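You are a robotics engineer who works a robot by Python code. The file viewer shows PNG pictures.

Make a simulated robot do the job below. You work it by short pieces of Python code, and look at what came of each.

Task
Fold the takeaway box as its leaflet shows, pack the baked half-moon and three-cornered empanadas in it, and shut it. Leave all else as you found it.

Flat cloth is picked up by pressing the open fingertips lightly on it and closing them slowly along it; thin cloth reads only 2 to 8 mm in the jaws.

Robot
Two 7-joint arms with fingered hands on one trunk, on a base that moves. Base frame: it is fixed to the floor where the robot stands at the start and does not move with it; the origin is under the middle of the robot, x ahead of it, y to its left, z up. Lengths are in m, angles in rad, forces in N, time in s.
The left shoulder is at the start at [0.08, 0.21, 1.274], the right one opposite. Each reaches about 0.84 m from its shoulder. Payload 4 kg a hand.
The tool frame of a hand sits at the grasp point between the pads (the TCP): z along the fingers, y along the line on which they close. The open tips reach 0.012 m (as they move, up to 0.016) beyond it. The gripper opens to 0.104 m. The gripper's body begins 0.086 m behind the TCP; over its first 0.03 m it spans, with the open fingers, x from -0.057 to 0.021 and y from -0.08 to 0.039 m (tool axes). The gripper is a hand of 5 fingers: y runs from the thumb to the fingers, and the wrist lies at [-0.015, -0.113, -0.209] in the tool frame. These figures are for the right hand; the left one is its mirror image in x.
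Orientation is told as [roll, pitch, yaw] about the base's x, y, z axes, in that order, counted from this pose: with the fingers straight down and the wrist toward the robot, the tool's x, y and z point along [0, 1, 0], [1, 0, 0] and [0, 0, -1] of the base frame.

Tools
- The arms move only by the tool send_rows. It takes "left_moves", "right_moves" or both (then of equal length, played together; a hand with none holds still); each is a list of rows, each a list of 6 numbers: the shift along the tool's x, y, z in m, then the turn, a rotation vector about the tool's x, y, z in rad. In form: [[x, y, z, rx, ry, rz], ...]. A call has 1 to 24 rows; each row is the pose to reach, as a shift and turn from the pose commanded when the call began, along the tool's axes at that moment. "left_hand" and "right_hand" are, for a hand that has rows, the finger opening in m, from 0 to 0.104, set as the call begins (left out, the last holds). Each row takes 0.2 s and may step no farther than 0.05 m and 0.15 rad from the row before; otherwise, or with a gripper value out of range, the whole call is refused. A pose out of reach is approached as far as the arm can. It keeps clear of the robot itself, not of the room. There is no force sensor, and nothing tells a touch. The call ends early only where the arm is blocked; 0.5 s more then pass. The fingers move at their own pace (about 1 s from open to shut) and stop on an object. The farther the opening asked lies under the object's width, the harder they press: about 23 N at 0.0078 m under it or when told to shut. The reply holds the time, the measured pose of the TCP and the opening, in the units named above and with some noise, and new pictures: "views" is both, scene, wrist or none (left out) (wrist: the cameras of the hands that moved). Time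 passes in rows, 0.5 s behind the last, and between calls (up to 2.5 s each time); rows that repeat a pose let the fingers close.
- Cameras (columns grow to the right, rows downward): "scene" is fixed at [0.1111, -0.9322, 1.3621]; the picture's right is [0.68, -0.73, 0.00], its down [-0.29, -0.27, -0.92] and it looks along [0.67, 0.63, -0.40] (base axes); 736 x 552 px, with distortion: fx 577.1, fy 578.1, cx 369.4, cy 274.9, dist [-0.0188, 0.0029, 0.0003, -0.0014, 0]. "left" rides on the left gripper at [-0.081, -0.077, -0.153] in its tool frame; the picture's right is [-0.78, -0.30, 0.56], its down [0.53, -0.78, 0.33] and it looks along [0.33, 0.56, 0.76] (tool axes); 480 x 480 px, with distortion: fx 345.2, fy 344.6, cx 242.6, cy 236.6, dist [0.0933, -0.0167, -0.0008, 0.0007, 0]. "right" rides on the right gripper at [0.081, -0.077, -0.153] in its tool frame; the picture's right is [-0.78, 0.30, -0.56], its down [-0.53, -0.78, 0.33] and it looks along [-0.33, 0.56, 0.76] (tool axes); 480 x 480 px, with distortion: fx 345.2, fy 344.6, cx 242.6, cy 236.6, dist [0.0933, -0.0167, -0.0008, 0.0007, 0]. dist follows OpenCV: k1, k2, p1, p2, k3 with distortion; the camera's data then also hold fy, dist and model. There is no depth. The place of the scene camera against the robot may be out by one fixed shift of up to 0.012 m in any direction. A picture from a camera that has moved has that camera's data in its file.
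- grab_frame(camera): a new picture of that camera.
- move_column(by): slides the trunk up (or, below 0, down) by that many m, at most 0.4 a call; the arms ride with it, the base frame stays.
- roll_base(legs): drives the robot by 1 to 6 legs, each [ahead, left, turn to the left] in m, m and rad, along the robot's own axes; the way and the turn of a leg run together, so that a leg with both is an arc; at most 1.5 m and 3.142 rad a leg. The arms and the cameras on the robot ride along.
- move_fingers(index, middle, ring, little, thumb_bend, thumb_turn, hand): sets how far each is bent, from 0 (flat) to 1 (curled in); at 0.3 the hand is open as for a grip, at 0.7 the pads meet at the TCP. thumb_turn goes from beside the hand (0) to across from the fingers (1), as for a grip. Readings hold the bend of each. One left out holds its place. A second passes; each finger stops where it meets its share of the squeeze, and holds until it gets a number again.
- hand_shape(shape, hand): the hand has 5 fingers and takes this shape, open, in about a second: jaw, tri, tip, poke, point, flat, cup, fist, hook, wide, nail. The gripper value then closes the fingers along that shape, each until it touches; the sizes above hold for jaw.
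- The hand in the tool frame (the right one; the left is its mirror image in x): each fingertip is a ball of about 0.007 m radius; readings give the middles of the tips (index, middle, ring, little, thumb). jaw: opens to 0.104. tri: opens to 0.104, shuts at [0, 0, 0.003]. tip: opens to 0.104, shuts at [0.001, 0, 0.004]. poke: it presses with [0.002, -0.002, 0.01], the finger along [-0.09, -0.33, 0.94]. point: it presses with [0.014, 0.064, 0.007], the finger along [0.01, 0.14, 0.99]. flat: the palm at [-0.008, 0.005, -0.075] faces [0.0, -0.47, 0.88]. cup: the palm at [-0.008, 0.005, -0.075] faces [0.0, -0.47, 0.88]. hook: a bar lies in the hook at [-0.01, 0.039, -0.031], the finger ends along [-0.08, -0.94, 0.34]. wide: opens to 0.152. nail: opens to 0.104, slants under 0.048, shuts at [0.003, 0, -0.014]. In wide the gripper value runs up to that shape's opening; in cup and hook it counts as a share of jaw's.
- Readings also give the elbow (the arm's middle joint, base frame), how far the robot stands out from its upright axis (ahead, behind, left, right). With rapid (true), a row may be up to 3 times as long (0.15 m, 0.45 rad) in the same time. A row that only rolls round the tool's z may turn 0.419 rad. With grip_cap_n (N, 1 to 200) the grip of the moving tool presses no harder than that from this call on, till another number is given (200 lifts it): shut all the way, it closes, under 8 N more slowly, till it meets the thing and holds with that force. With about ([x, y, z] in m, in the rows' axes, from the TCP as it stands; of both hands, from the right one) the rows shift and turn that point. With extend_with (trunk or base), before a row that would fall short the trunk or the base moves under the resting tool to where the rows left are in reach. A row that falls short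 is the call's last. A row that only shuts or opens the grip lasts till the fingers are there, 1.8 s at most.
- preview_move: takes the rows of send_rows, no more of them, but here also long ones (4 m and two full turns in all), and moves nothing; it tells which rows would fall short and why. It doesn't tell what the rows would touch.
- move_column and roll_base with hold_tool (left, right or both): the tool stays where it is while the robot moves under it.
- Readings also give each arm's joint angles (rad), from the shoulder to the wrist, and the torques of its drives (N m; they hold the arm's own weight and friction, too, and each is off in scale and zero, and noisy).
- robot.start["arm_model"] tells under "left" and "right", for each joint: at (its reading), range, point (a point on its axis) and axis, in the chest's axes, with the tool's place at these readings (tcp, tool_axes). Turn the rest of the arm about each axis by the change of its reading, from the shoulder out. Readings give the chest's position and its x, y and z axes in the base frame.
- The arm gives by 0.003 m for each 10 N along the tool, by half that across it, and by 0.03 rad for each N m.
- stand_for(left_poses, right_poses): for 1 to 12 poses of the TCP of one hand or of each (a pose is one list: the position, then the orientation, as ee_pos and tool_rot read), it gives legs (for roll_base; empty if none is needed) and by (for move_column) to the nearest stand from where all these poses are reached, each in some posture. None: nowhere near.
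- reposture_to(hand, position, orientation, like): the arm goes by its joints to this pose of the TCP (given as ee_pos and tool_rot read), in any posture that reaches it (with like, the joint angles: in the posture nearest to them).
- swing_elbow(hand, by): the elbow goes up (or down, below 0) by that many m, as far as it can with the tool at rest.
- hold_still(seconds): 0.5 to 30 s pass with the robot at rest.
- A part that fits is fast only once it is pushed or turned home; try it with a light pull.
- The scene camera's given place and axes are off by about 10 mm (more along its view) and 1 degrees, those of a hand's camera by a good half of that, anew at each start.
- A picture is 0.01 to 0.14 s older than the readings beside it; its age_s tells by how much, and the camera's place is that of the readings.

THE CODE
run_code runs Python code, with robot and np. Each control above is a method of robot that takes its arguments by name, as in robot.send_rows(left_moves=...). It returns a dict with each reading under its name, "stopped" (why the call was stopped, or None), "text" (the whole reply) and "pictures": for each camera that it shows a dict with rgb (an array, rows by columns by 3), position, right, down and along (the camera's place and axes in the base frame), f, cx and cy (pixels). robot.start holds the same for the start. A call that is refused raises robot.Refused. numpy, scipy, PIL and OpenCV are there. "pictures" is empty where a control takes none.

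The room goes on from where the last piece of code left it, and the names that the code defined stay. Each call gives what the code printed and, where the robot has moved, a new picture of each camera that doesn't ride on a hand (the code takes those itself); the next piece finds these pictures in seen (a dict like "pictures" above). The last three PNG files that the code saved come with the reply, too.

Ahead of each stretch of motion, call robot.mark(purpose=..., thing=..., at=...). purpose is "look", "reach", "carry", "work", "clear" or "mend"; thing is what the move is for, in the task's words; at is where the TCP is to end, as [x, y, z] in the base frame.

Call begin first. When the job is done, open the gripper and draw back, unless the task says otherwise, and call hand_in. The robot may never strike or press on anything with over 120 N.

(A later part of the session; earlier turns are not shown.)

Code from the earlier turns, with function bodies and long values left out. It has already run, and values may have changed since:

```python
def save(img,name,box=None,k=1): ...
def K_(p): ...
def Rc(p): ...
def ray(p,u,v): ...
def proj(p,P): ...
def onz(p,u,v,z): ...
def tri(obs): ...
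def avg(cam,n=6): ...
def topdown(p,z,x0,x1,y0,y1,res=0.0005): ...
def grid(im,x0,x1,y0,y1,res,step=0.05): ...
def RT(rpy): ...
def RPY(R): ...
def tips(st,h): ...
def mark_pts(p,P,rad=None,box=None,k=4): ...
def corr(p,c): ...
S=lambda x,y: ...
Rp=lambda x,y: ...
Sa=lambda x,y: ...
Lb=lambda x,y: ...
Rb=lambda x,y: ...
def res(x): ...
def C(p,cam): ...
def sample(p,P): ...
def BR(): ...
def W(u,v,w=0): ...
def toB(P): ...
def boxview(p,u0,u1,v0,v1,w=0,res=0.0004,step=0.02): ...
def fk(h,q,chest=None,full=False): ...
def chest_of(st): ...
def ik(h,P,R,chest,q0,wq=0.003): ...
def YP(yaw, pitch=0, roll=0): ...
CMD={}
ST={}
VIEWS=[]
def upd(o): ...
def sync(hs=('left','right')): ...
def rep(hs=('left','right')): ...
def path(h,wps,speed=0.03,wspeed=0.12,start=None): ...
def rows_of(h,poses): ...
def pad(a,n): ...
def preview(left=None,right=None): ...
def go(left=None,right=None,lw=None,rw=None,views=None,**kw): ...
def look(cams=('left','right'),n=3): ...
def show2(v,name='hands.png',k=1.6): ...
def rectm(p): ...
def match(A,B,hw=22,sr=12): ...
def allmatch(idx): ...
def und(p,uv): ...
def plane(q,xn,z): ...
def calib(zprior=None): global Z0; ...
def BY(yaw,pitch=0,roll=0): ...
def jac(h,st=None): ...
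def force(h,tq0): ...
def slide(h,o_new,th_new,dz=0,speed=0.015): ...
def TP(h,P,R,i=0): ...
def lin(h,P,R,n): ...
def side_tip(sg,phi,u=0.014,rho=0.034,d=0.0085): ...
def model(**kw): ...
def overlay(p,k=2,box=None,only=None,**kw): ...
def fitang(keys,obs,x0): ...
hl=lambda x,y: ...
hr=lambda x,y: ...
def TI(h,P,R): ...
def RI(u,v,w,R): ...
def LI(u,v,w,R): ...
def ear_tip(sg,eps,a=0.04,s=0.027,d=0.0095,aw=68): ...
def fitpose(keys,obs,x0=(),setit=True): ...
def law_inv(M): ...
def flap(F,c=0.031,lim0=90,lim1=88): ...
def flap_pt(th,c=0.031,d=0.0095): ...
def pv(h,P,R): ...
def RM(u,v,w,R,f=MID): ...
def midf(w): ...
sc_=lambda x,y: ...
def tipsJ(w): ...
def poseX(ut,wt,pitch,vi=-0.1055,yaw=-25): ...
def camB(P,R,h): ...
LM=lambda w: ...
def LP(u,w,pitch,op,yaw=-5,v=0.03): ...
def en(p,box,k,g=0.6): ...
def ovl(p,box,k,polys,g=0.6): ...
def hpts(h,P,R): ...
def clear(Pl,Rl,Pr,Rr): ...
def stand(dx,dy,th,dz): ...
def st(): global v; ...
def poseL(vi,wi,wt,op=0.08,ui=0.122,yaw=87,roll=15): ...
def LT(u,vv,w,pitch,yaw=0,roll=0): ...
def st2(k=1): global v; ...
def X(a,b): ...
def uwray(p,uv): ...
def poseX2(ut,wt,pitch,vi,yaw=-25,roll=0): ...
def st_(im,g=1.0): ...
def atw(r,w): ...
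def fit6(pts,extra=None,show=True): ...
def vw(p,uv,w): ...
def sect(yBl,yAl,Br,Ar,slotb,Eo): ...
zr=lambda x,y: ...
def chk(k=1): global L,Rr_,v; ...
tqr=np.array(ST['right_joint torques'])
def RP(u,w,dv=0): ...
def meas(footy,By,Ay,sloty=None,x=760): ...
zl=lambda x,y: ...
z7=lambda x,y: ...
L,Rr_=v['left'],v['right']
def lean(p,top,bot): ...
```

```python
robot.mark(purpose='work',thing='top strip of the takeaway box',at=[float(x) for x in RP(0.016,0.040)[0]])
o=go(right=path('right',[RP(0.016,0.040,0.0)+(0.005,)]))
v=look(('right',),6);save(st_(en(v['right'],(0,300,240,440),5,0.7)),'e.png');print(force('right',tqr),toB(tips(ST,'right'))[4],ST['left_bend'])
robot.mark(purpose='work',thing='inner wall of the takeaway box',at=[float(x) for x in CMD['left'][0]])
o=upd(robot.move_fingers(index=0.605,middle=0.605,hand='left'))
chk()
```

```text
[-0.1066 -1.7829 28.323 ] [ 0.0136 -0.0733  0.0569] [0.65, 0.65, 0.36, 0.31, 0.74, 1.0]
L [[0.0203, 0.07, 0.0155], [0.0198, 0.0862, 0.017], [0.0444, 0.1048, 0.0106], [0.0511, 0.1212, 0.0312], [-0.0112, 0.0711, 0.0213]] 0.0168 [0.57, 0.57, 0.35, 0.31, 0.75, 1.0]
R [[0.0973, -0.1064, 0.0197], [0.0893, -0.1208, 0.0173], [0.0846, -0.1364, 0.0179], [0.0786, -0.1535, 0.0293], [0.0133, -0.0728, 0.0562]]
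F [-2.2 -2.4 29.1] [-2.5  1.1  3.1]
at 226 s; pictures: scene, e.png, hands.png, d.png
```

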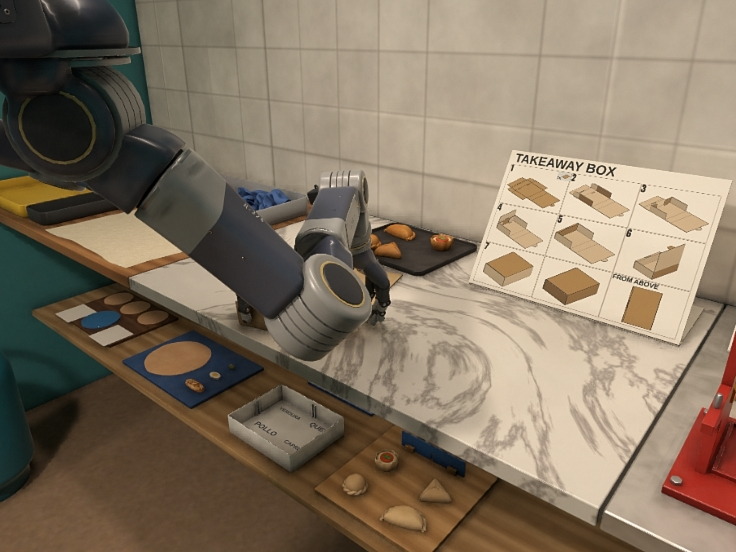

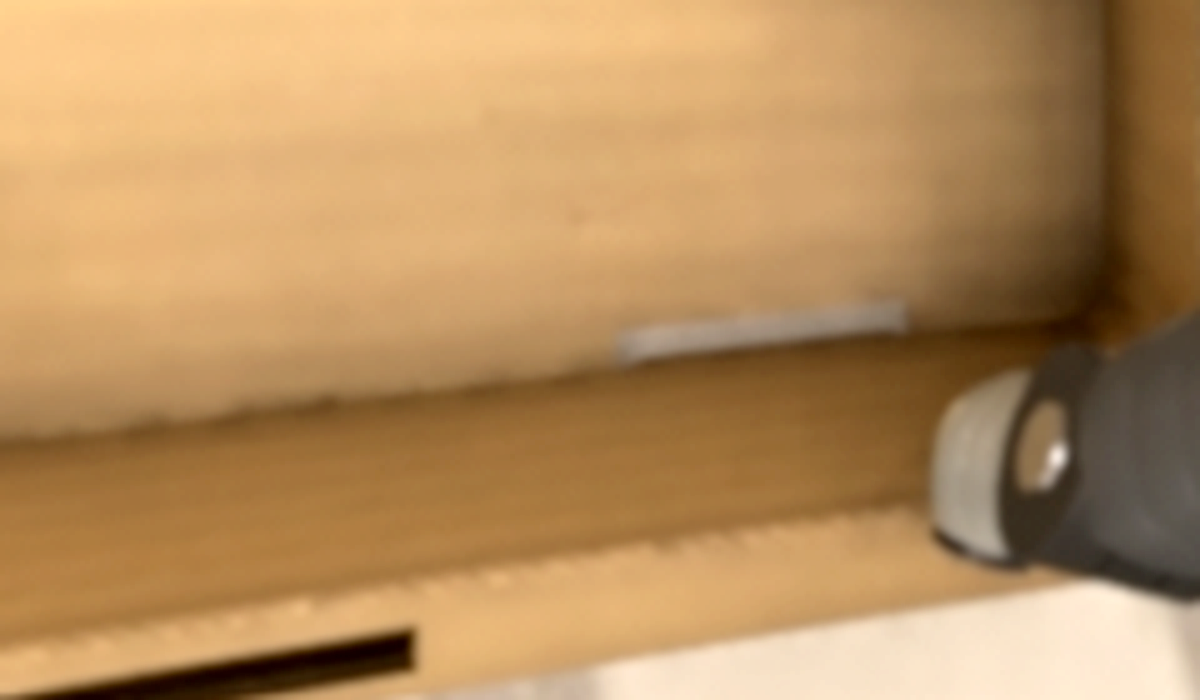

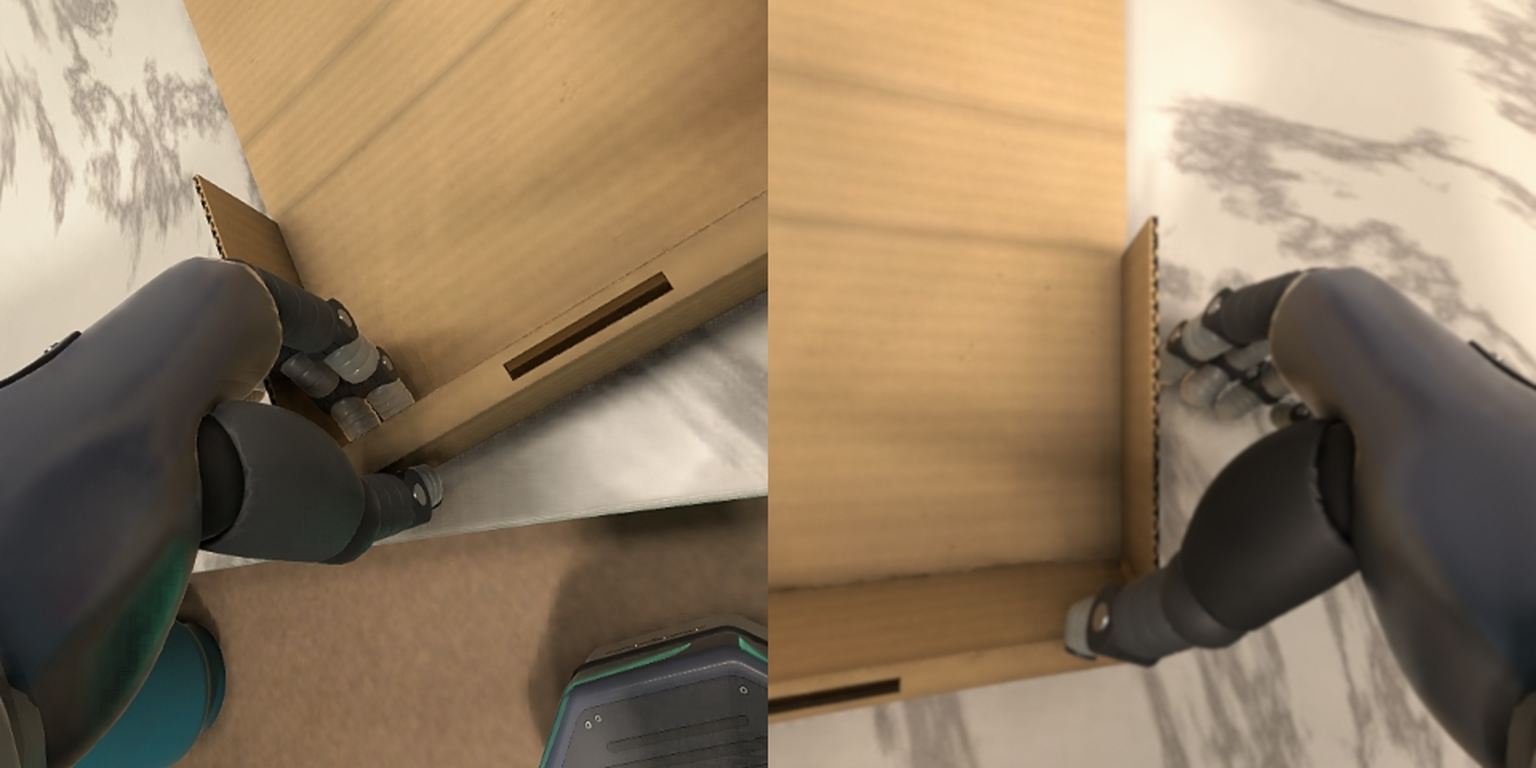

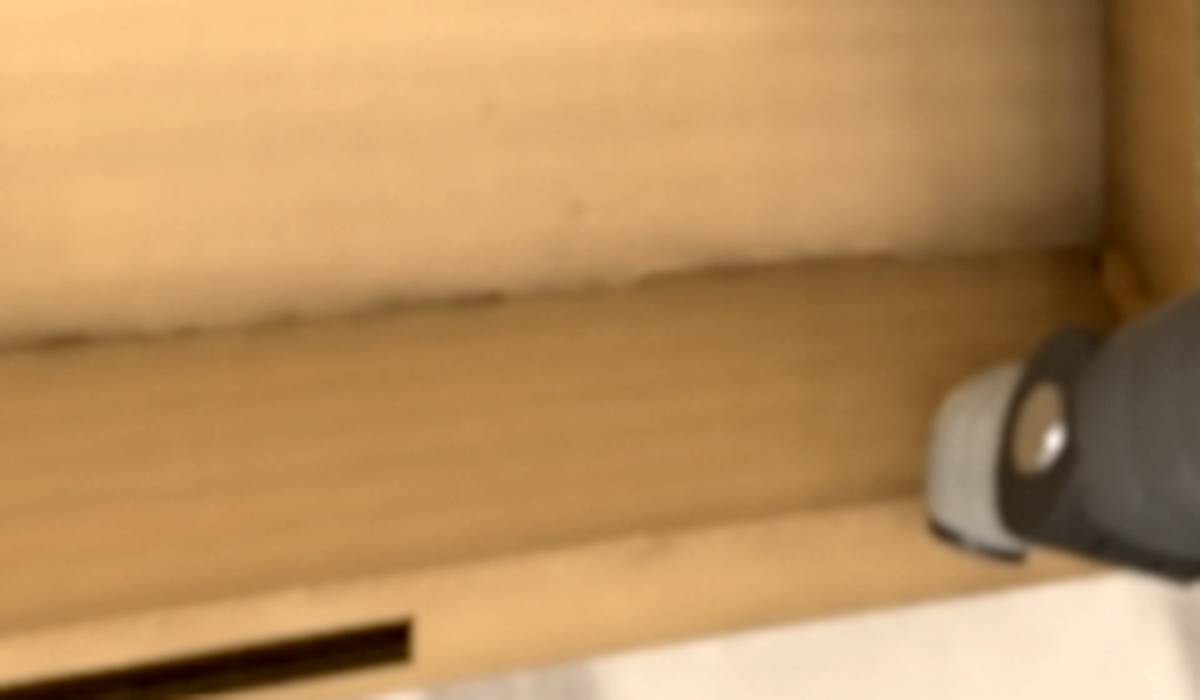

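```python
o=upd(robot.move_fingers(index=0.607,middle=0.607,hand='left'))
print(o['text'][:600])
chk()
```

```text
clock: 226.5
left_ee_pos: [0.6566, -0.1067, 0.8757]
left_tool_rot: [0.001, 0.187, 0.361]
left_width: 0.0109
left_shape: fingers
left_bend: [0.61, 0.62, 0.35, 0.31, 0.75, 1.0]
left_fingertips: [[-0.0068, 0.0169, 0.0053], [0.0107, 0.0175, 0.0045], [0.0272, 0.0503, 0.0038], [0.0429, 0.0557, -0.0187], [-0.0022, -0.0083, 0.0037]]
left_joint angles: [-0.063, 1.115, -1.653, 1.34, 0.675, -1.403, 1.623]
left_joint torques: [-0.87, 11.94, 4.8, 2.46, -0.81, 0.53, 0.02]
left_elbow: [0.4891, 0.1666, 1.1456]
right_ee_pos: [0.7609, -0.25, 0.8919]
right_tool_rot: [0.154, 0.384, -0.169]
right_width: 0.081
righ
L [[0.0126, 0.0677, 0.0154], [0.012, 0.0852, 0.0161], [0.043, 0.1041, 0.0107], [0.0513, 0.1205, 0.0319], [-0.0121, 0.0704, 0.0217]] 0.0109 [0.61, 0.62, 0.35, 0.31, 0.75, 1.0]
R [[0.0971, -0.1065, 0.0197], [0.0891, -0.1209, 0.0173], [0.0844, -0.1365, 0.0179], [0.0784, -0.1536, 0.0294], [0.0149, -0.0726, 0.0556]]
F [-3.3 -2.8 29.8] [-1.5  0.9  3.1]
at 227 s; pictures: scene, hands.png, d.png
```

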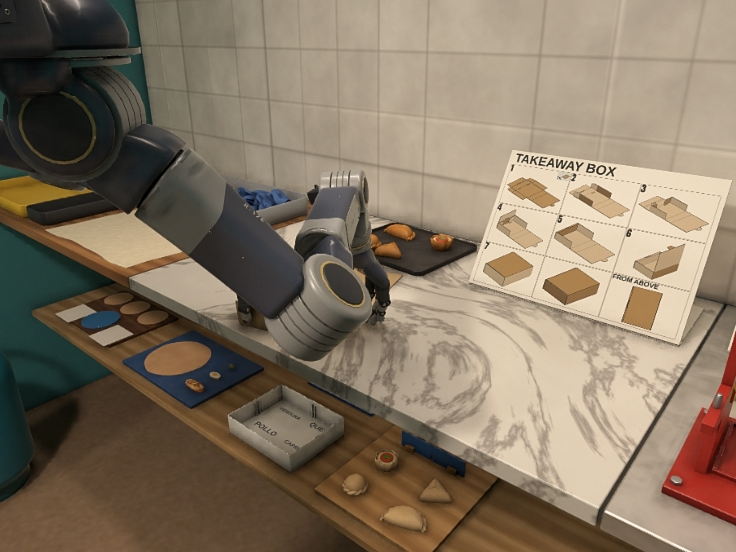

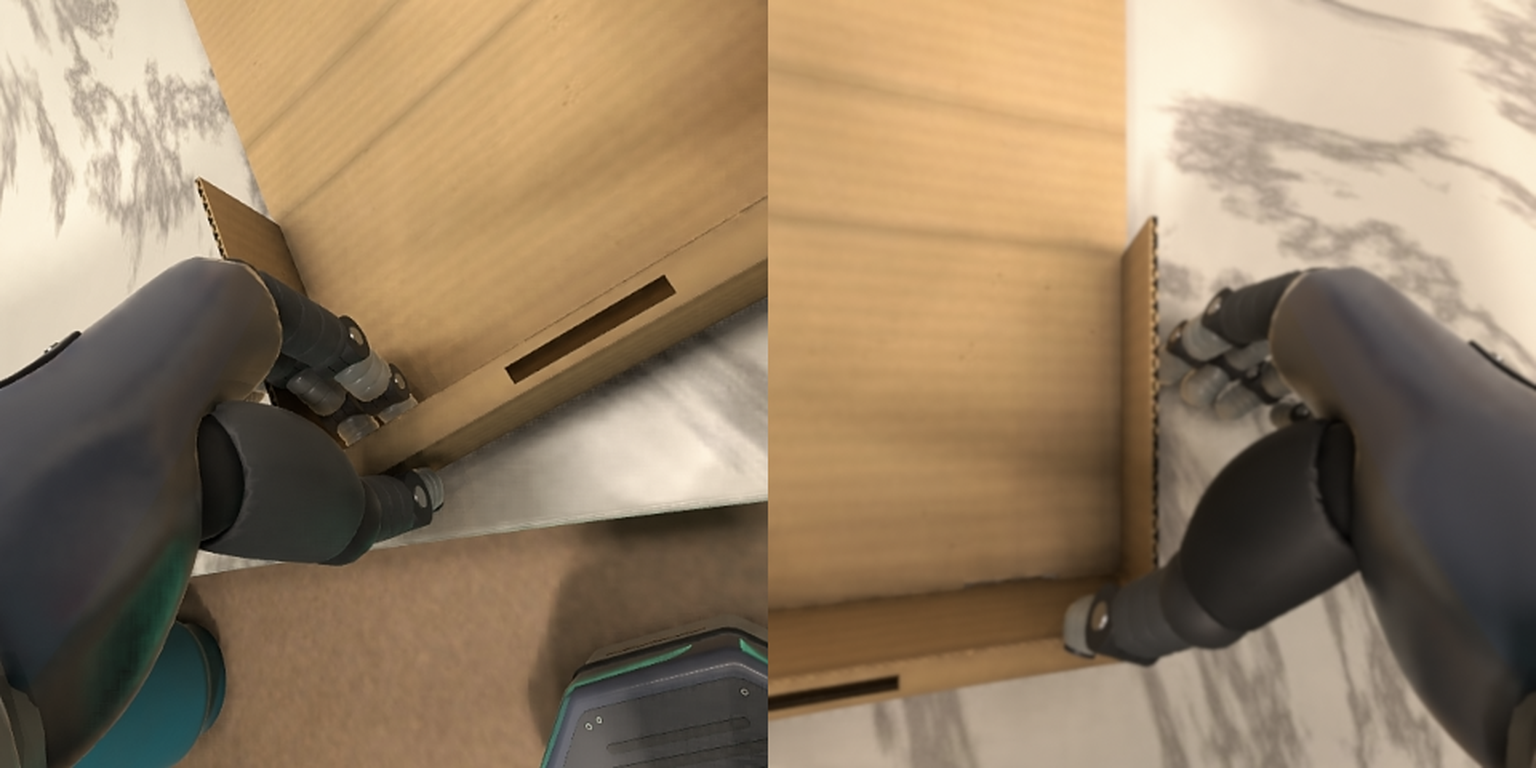

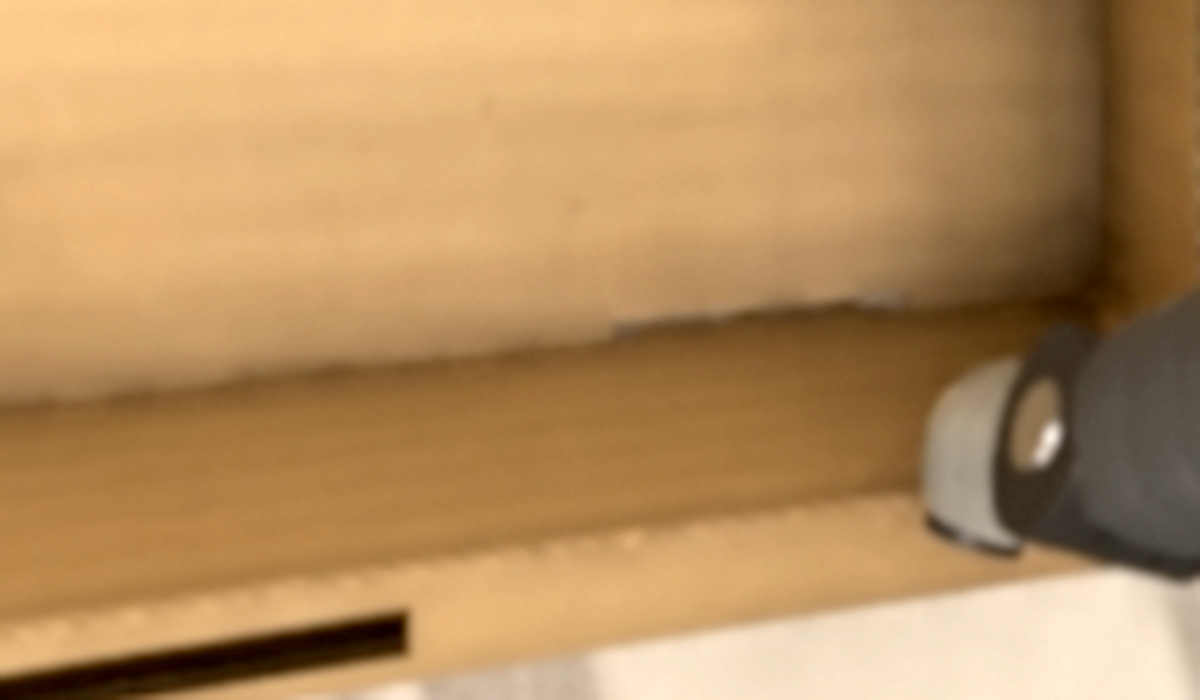

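```python
v=look(('left','right'),24);L,Rr_=v['left'],v['right']
save(st_(en(Rr_,(105,345,205,380),14,0.8)),'c.png')
save(st_(en(L,(280,130,480,300),6,0.7)),'d.png')
save(st_(en(Rr_,(0,340,200,460),7,0.7)),'e.png')
```

```text
at 227 s; pictures: c.png, d.png, e.png
```

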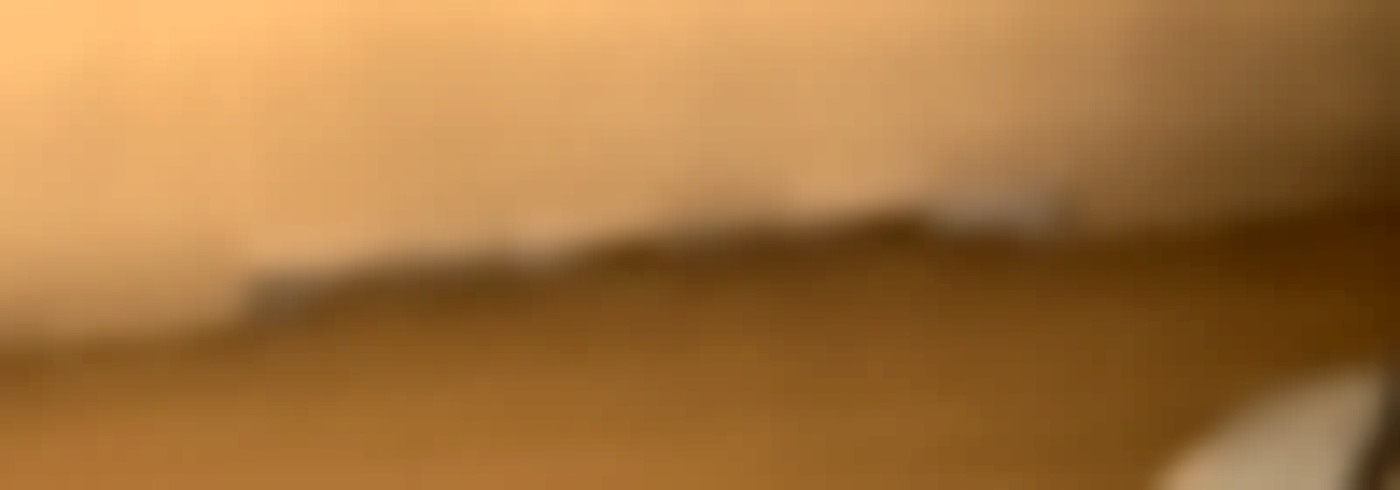

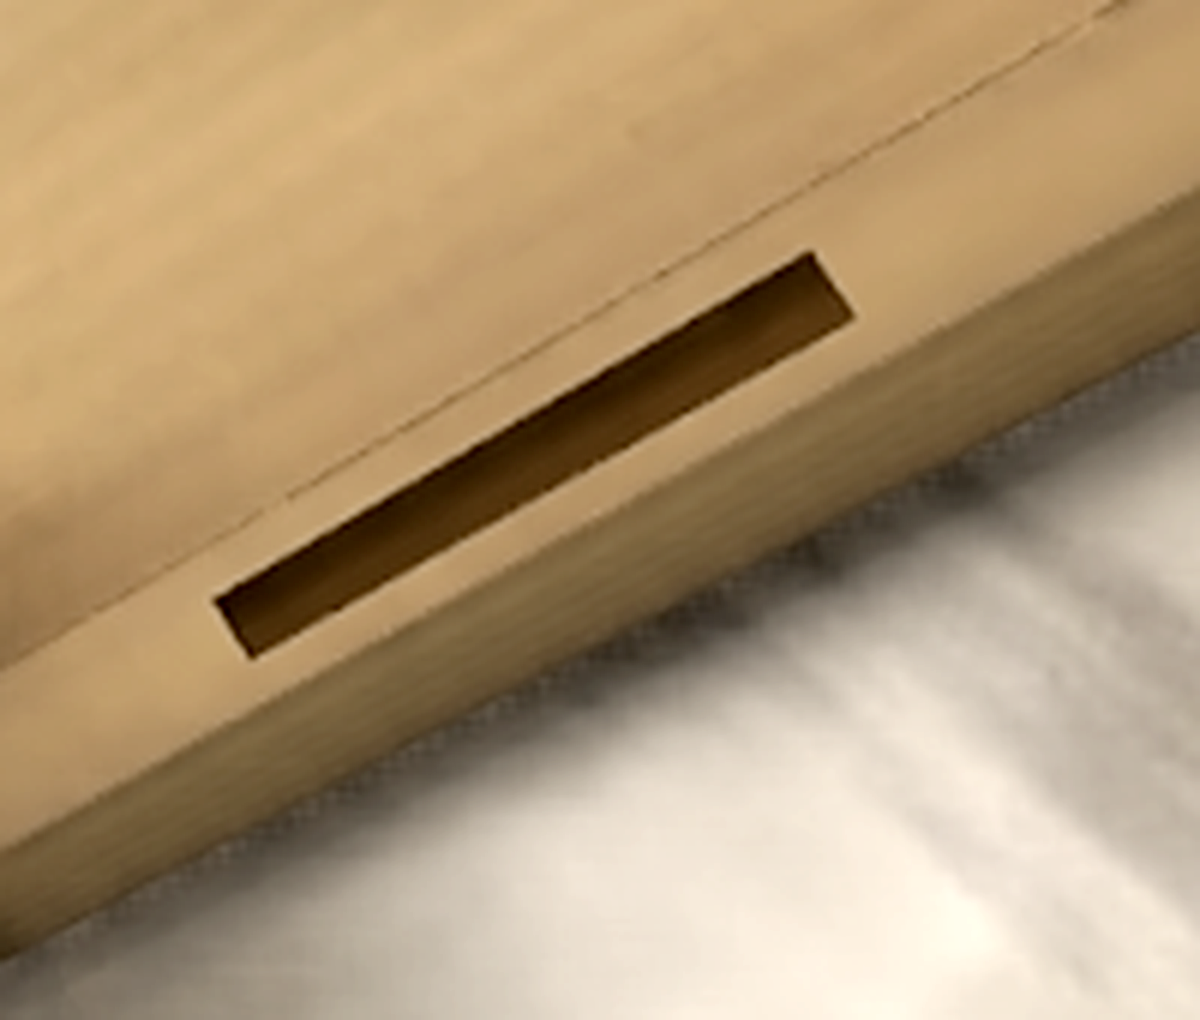

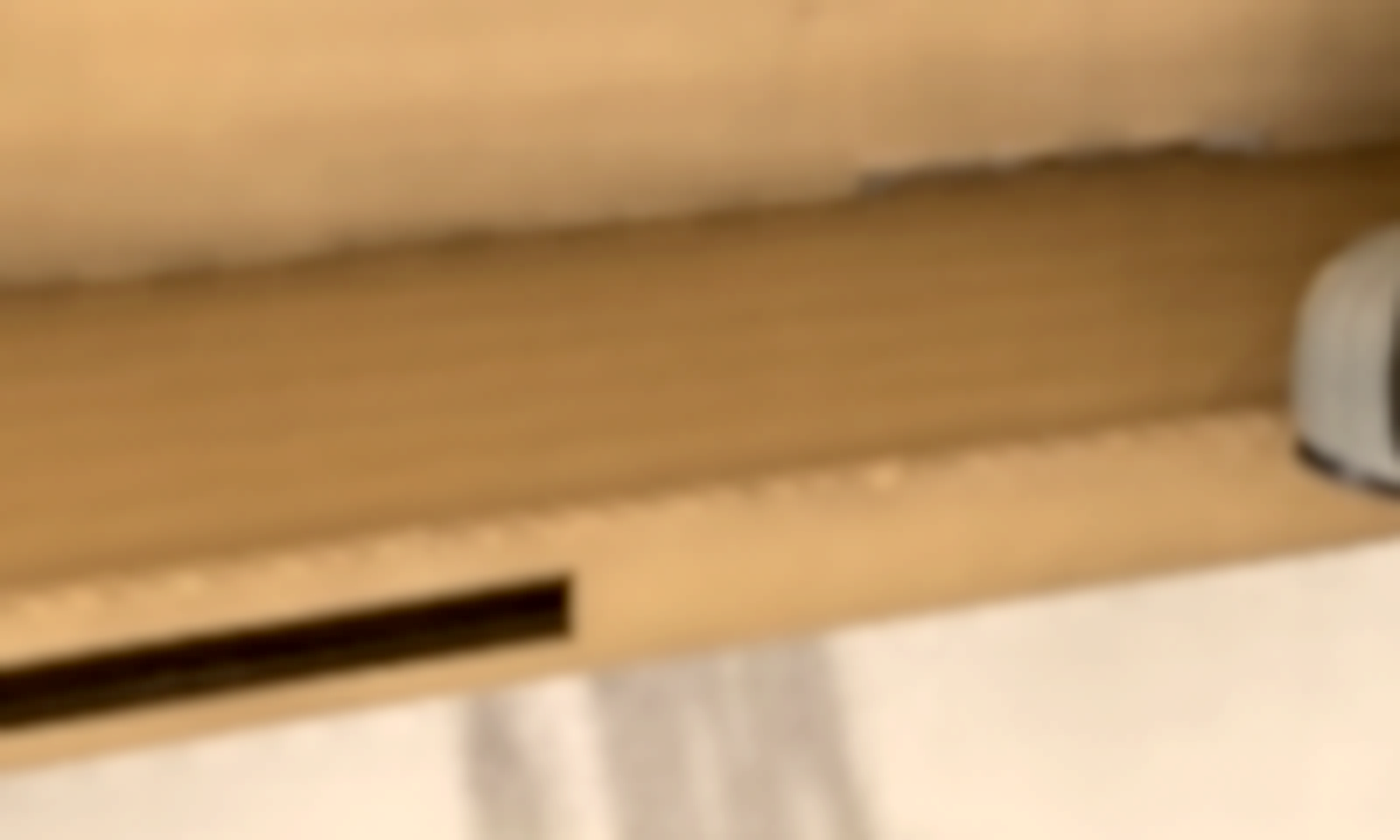

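```python
o=upd(robot.move_fingers(index=0.620,middle=0.624,hand='left'))
chk()
v=look(('left','right'),16);L,Rr_=v['left'],v['right']
save(st_(en(Rr_,(105,345,205,380),14,0.8)),'c.png')
```

```text
L [[0.0137, 0.0701, 0.0161], [0.0129, 0.0849, 0.0163], [0.0441, 0.1043, 0.0114], [0.0509, 0.1207, 0.0317], [-0.0125, 0.0706, 0.0217]] 0.0116 [0.61, 0.61, 0.35, 0.31, 0.75, 1.0]
R [[0.097, -0.1064, 0.0197], [0.089, -0.1209, 0.0173], [0.0843, -0.1365, 0.0179], [0.0783, -0.1536, 0.0294], [0.0148, -0.0726, 0.0556]]
F [-3.6 -3.2 30. ] [-2.   1.5  2.8]
at 227 s; pictures: scene, hands.png, d.png, c.png
```

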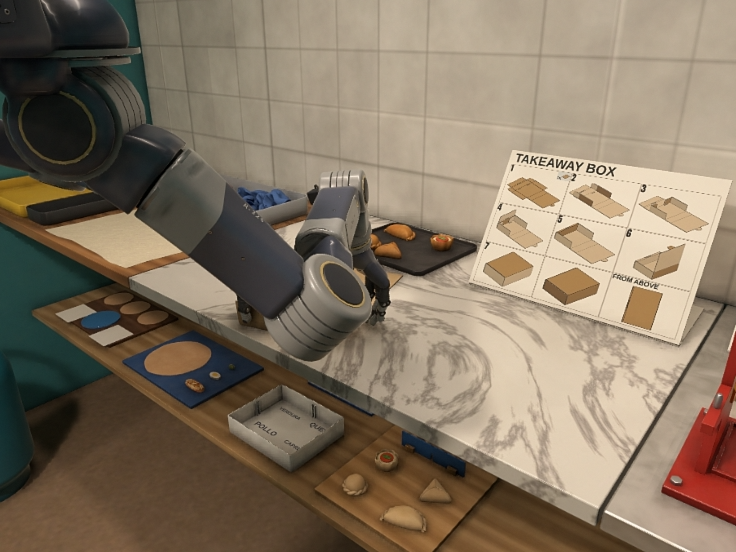

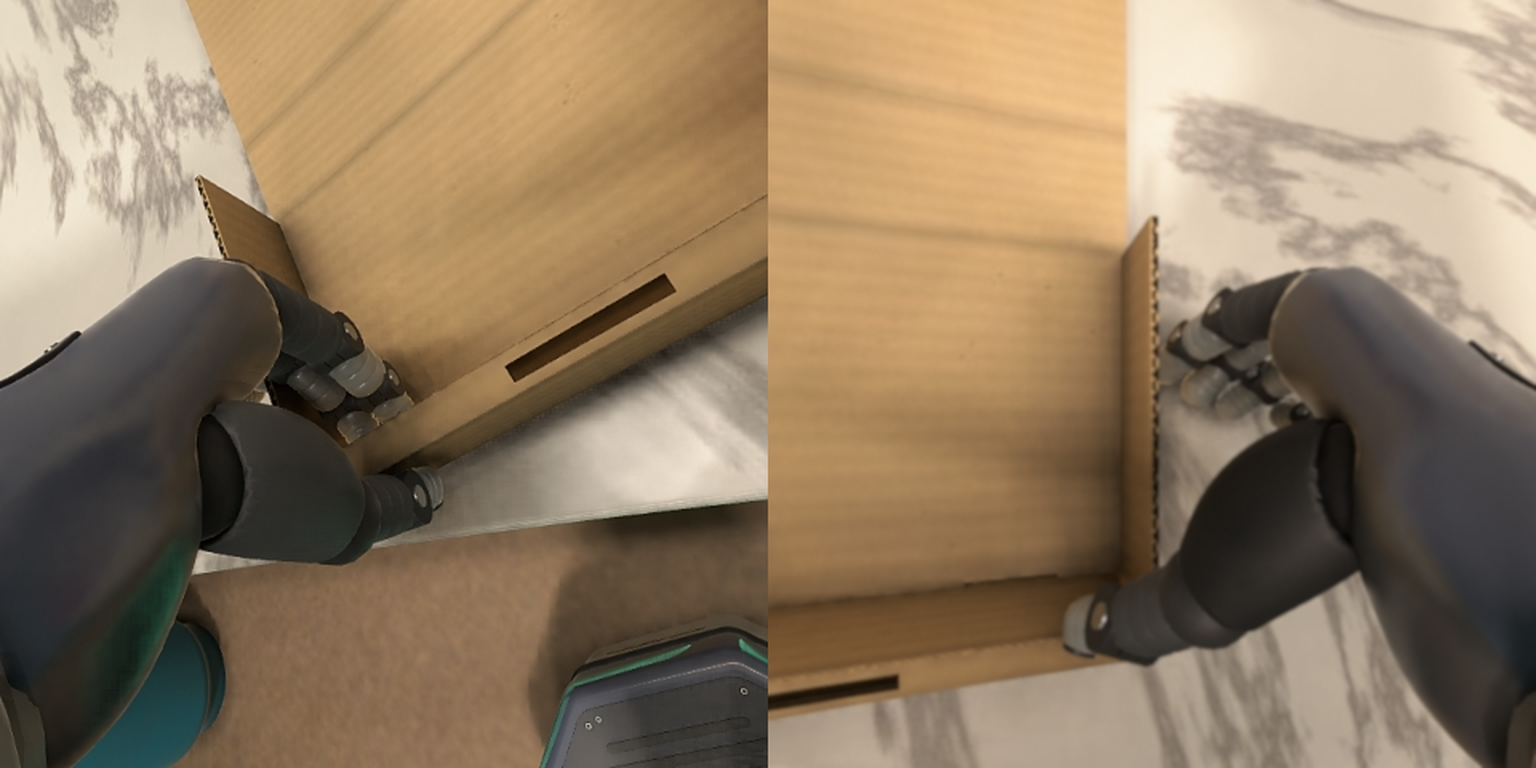

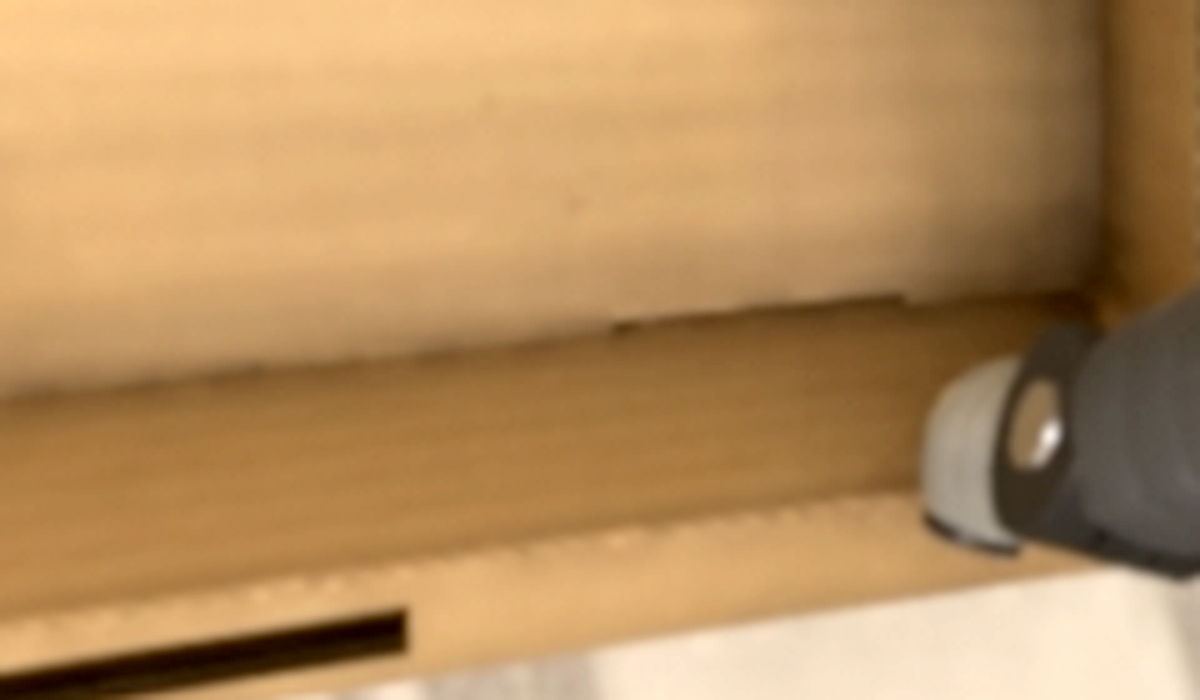

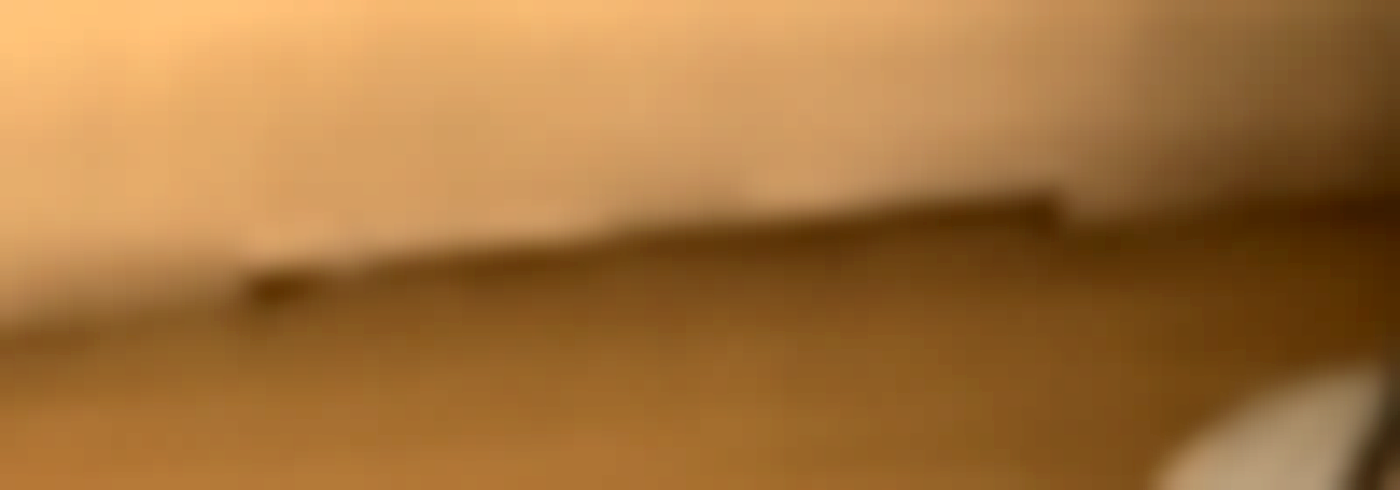

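```python
o=upd(robot.move_fingers(index=0.632,middle=0.632,hand='left'))
chk()
v=look(('left','right'),16);L,Rr_=v['left'],v['right']
save(st_(en(Rr_,(105,345,205,380),14,0.8)),'c.png')
```

```text
L [[0.0146, 0.0701, 0.0155], [0.0134, 0.0868, 0.0152], [0.0478, 0.1063, 0.0086], [0.0551, 0.122, 0.0307], [-0.0084, 0.0733, 0.0206]] 0.0091 [0.65, 0.63, 0.36, 0.31, 0.74, 1.0]
R [[0.0979, -0.1066, 0.0202], [0.0899, -0.1211, 0.0178], [0.0853, -0.1367, 0.0184], [0.0793, -0.1538, 0.0297], [0.0156, -0.0731, 0.0561]]
F [-5.4 -3.2 31.5] [1.3 1.8 2.1]
at 228 s; pictures: scene, hands.png, d.png, c.png
```

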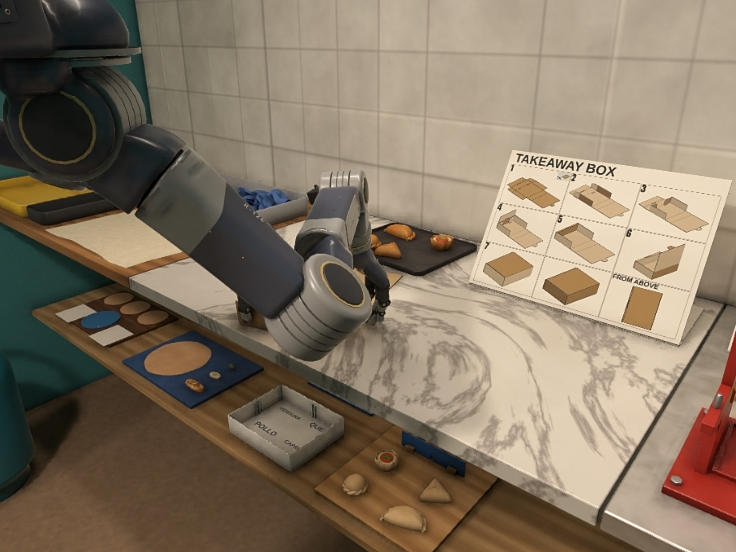

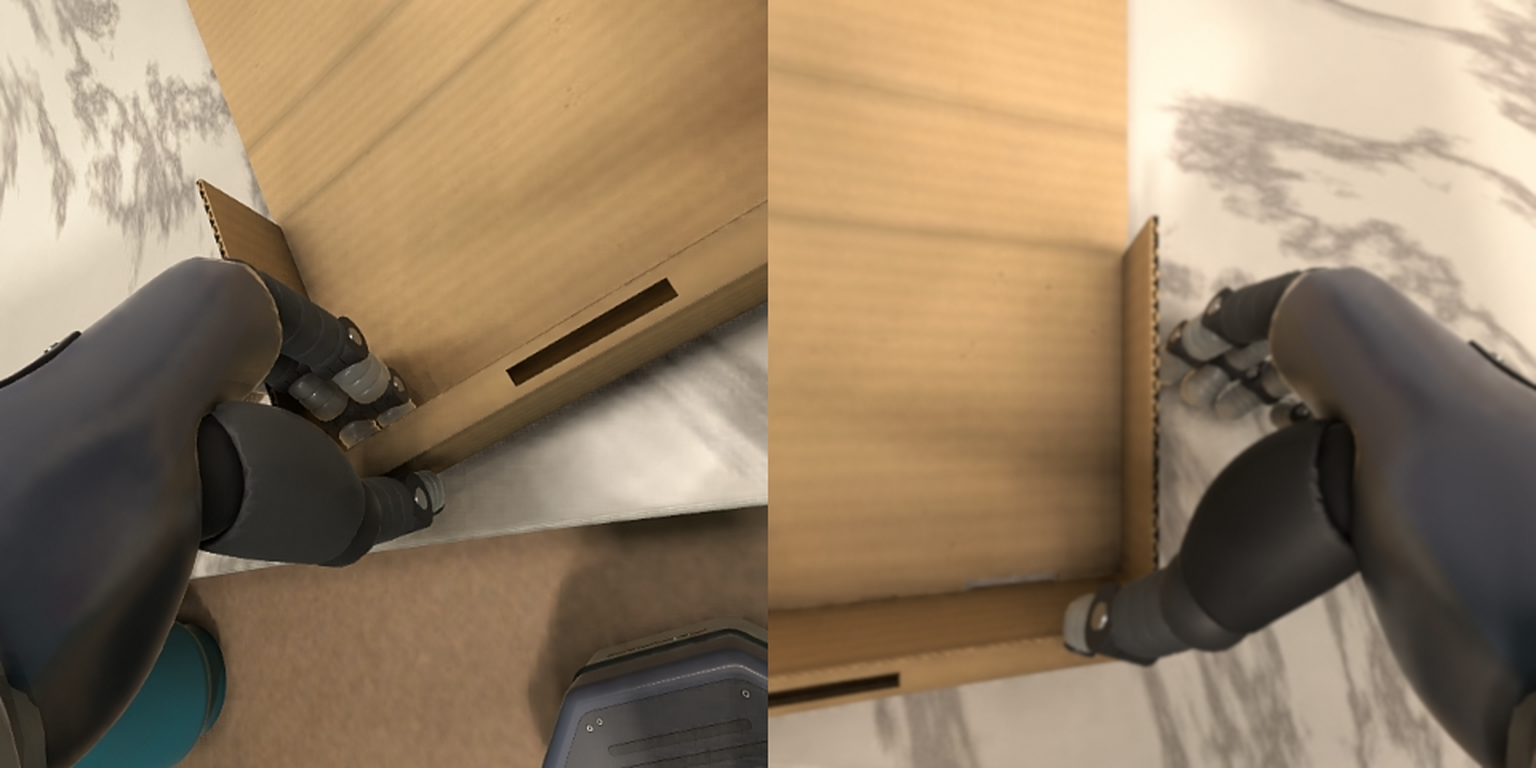

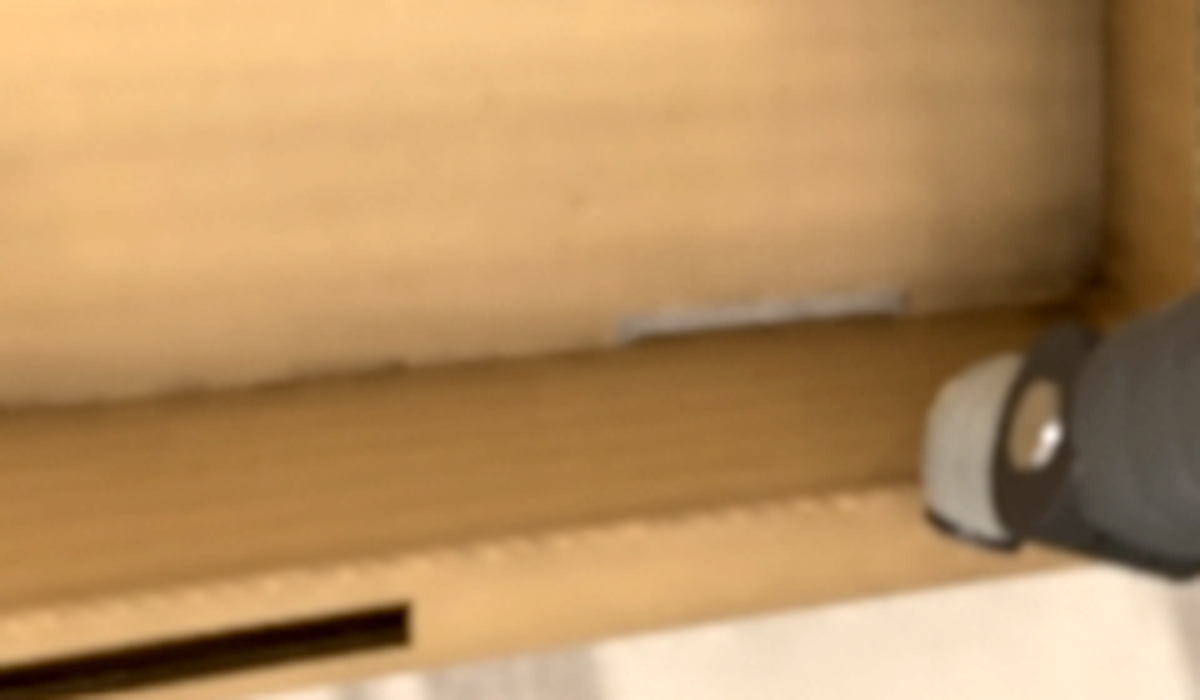

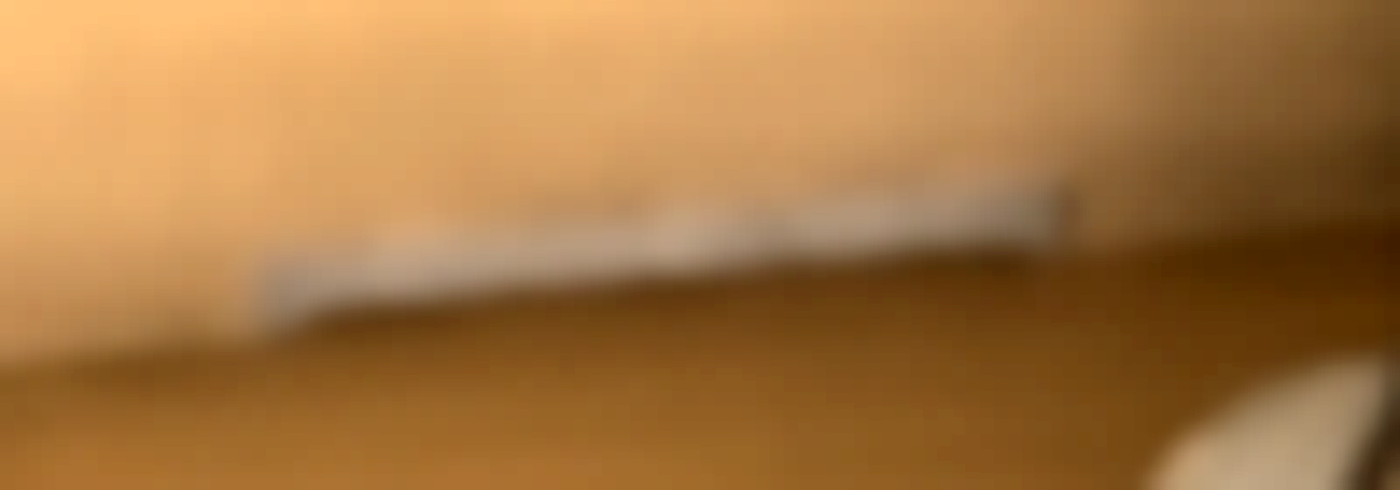

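```python
robot.mark(purpose='mend',thing='top strip of the takeaway box',at=[float(x) for x in RP(0.013,0.067)[0]])
o=go(right=path('right',[RP(0.013,0.067,0.0)+(0.007,)]))
chk();rep(['right'])
save(st_(en(Rr_,(200,115,290,205),10,0.7)),'c.png')
```

```text
L [[0.0154, 0.0683, 0.0145], [0.015, 0.0857, 0.0153], [0.0477, 0.1038, 0.0096], [0.0535, 0.1206, 0.0306], [-0.0086, 0.0696, 0.0205]] 0.0098 [0.61, 0.62, 0.34, 0.31, 0.75, 1.0]
R [[0.0932, -0.1053, 0.0347], [0.0851, -0.1197, 0.0324], [0.0803, -0.1352, 0.0333], [0.0737, -0.152, 0.045], [0.0168, -0.0708, 0.0644]]
F [-1.6  2.1  0.8] [-1.  -0.1  3.5]
right pos [ 0.7561 -0.2493  0.9053] box [ 0.0521 -0.0915  0.0534] err mm [-1.3  2.2  0.1] rot err [ 0.003 -0.005  0.008] w 0.0772 
   bend [0.39, 0.39, 0.39, 0.4, 0.41, 0.98] q [1.04, 0.836, -1.353, 1.597, 0.67, -1.459, 0.927] tq [-0.35, 9.51, 4.07, 4.95, -0.23, 0.63, -0.03]
at 230 s; pictures: scene, hands.png, d.png, c.png
```

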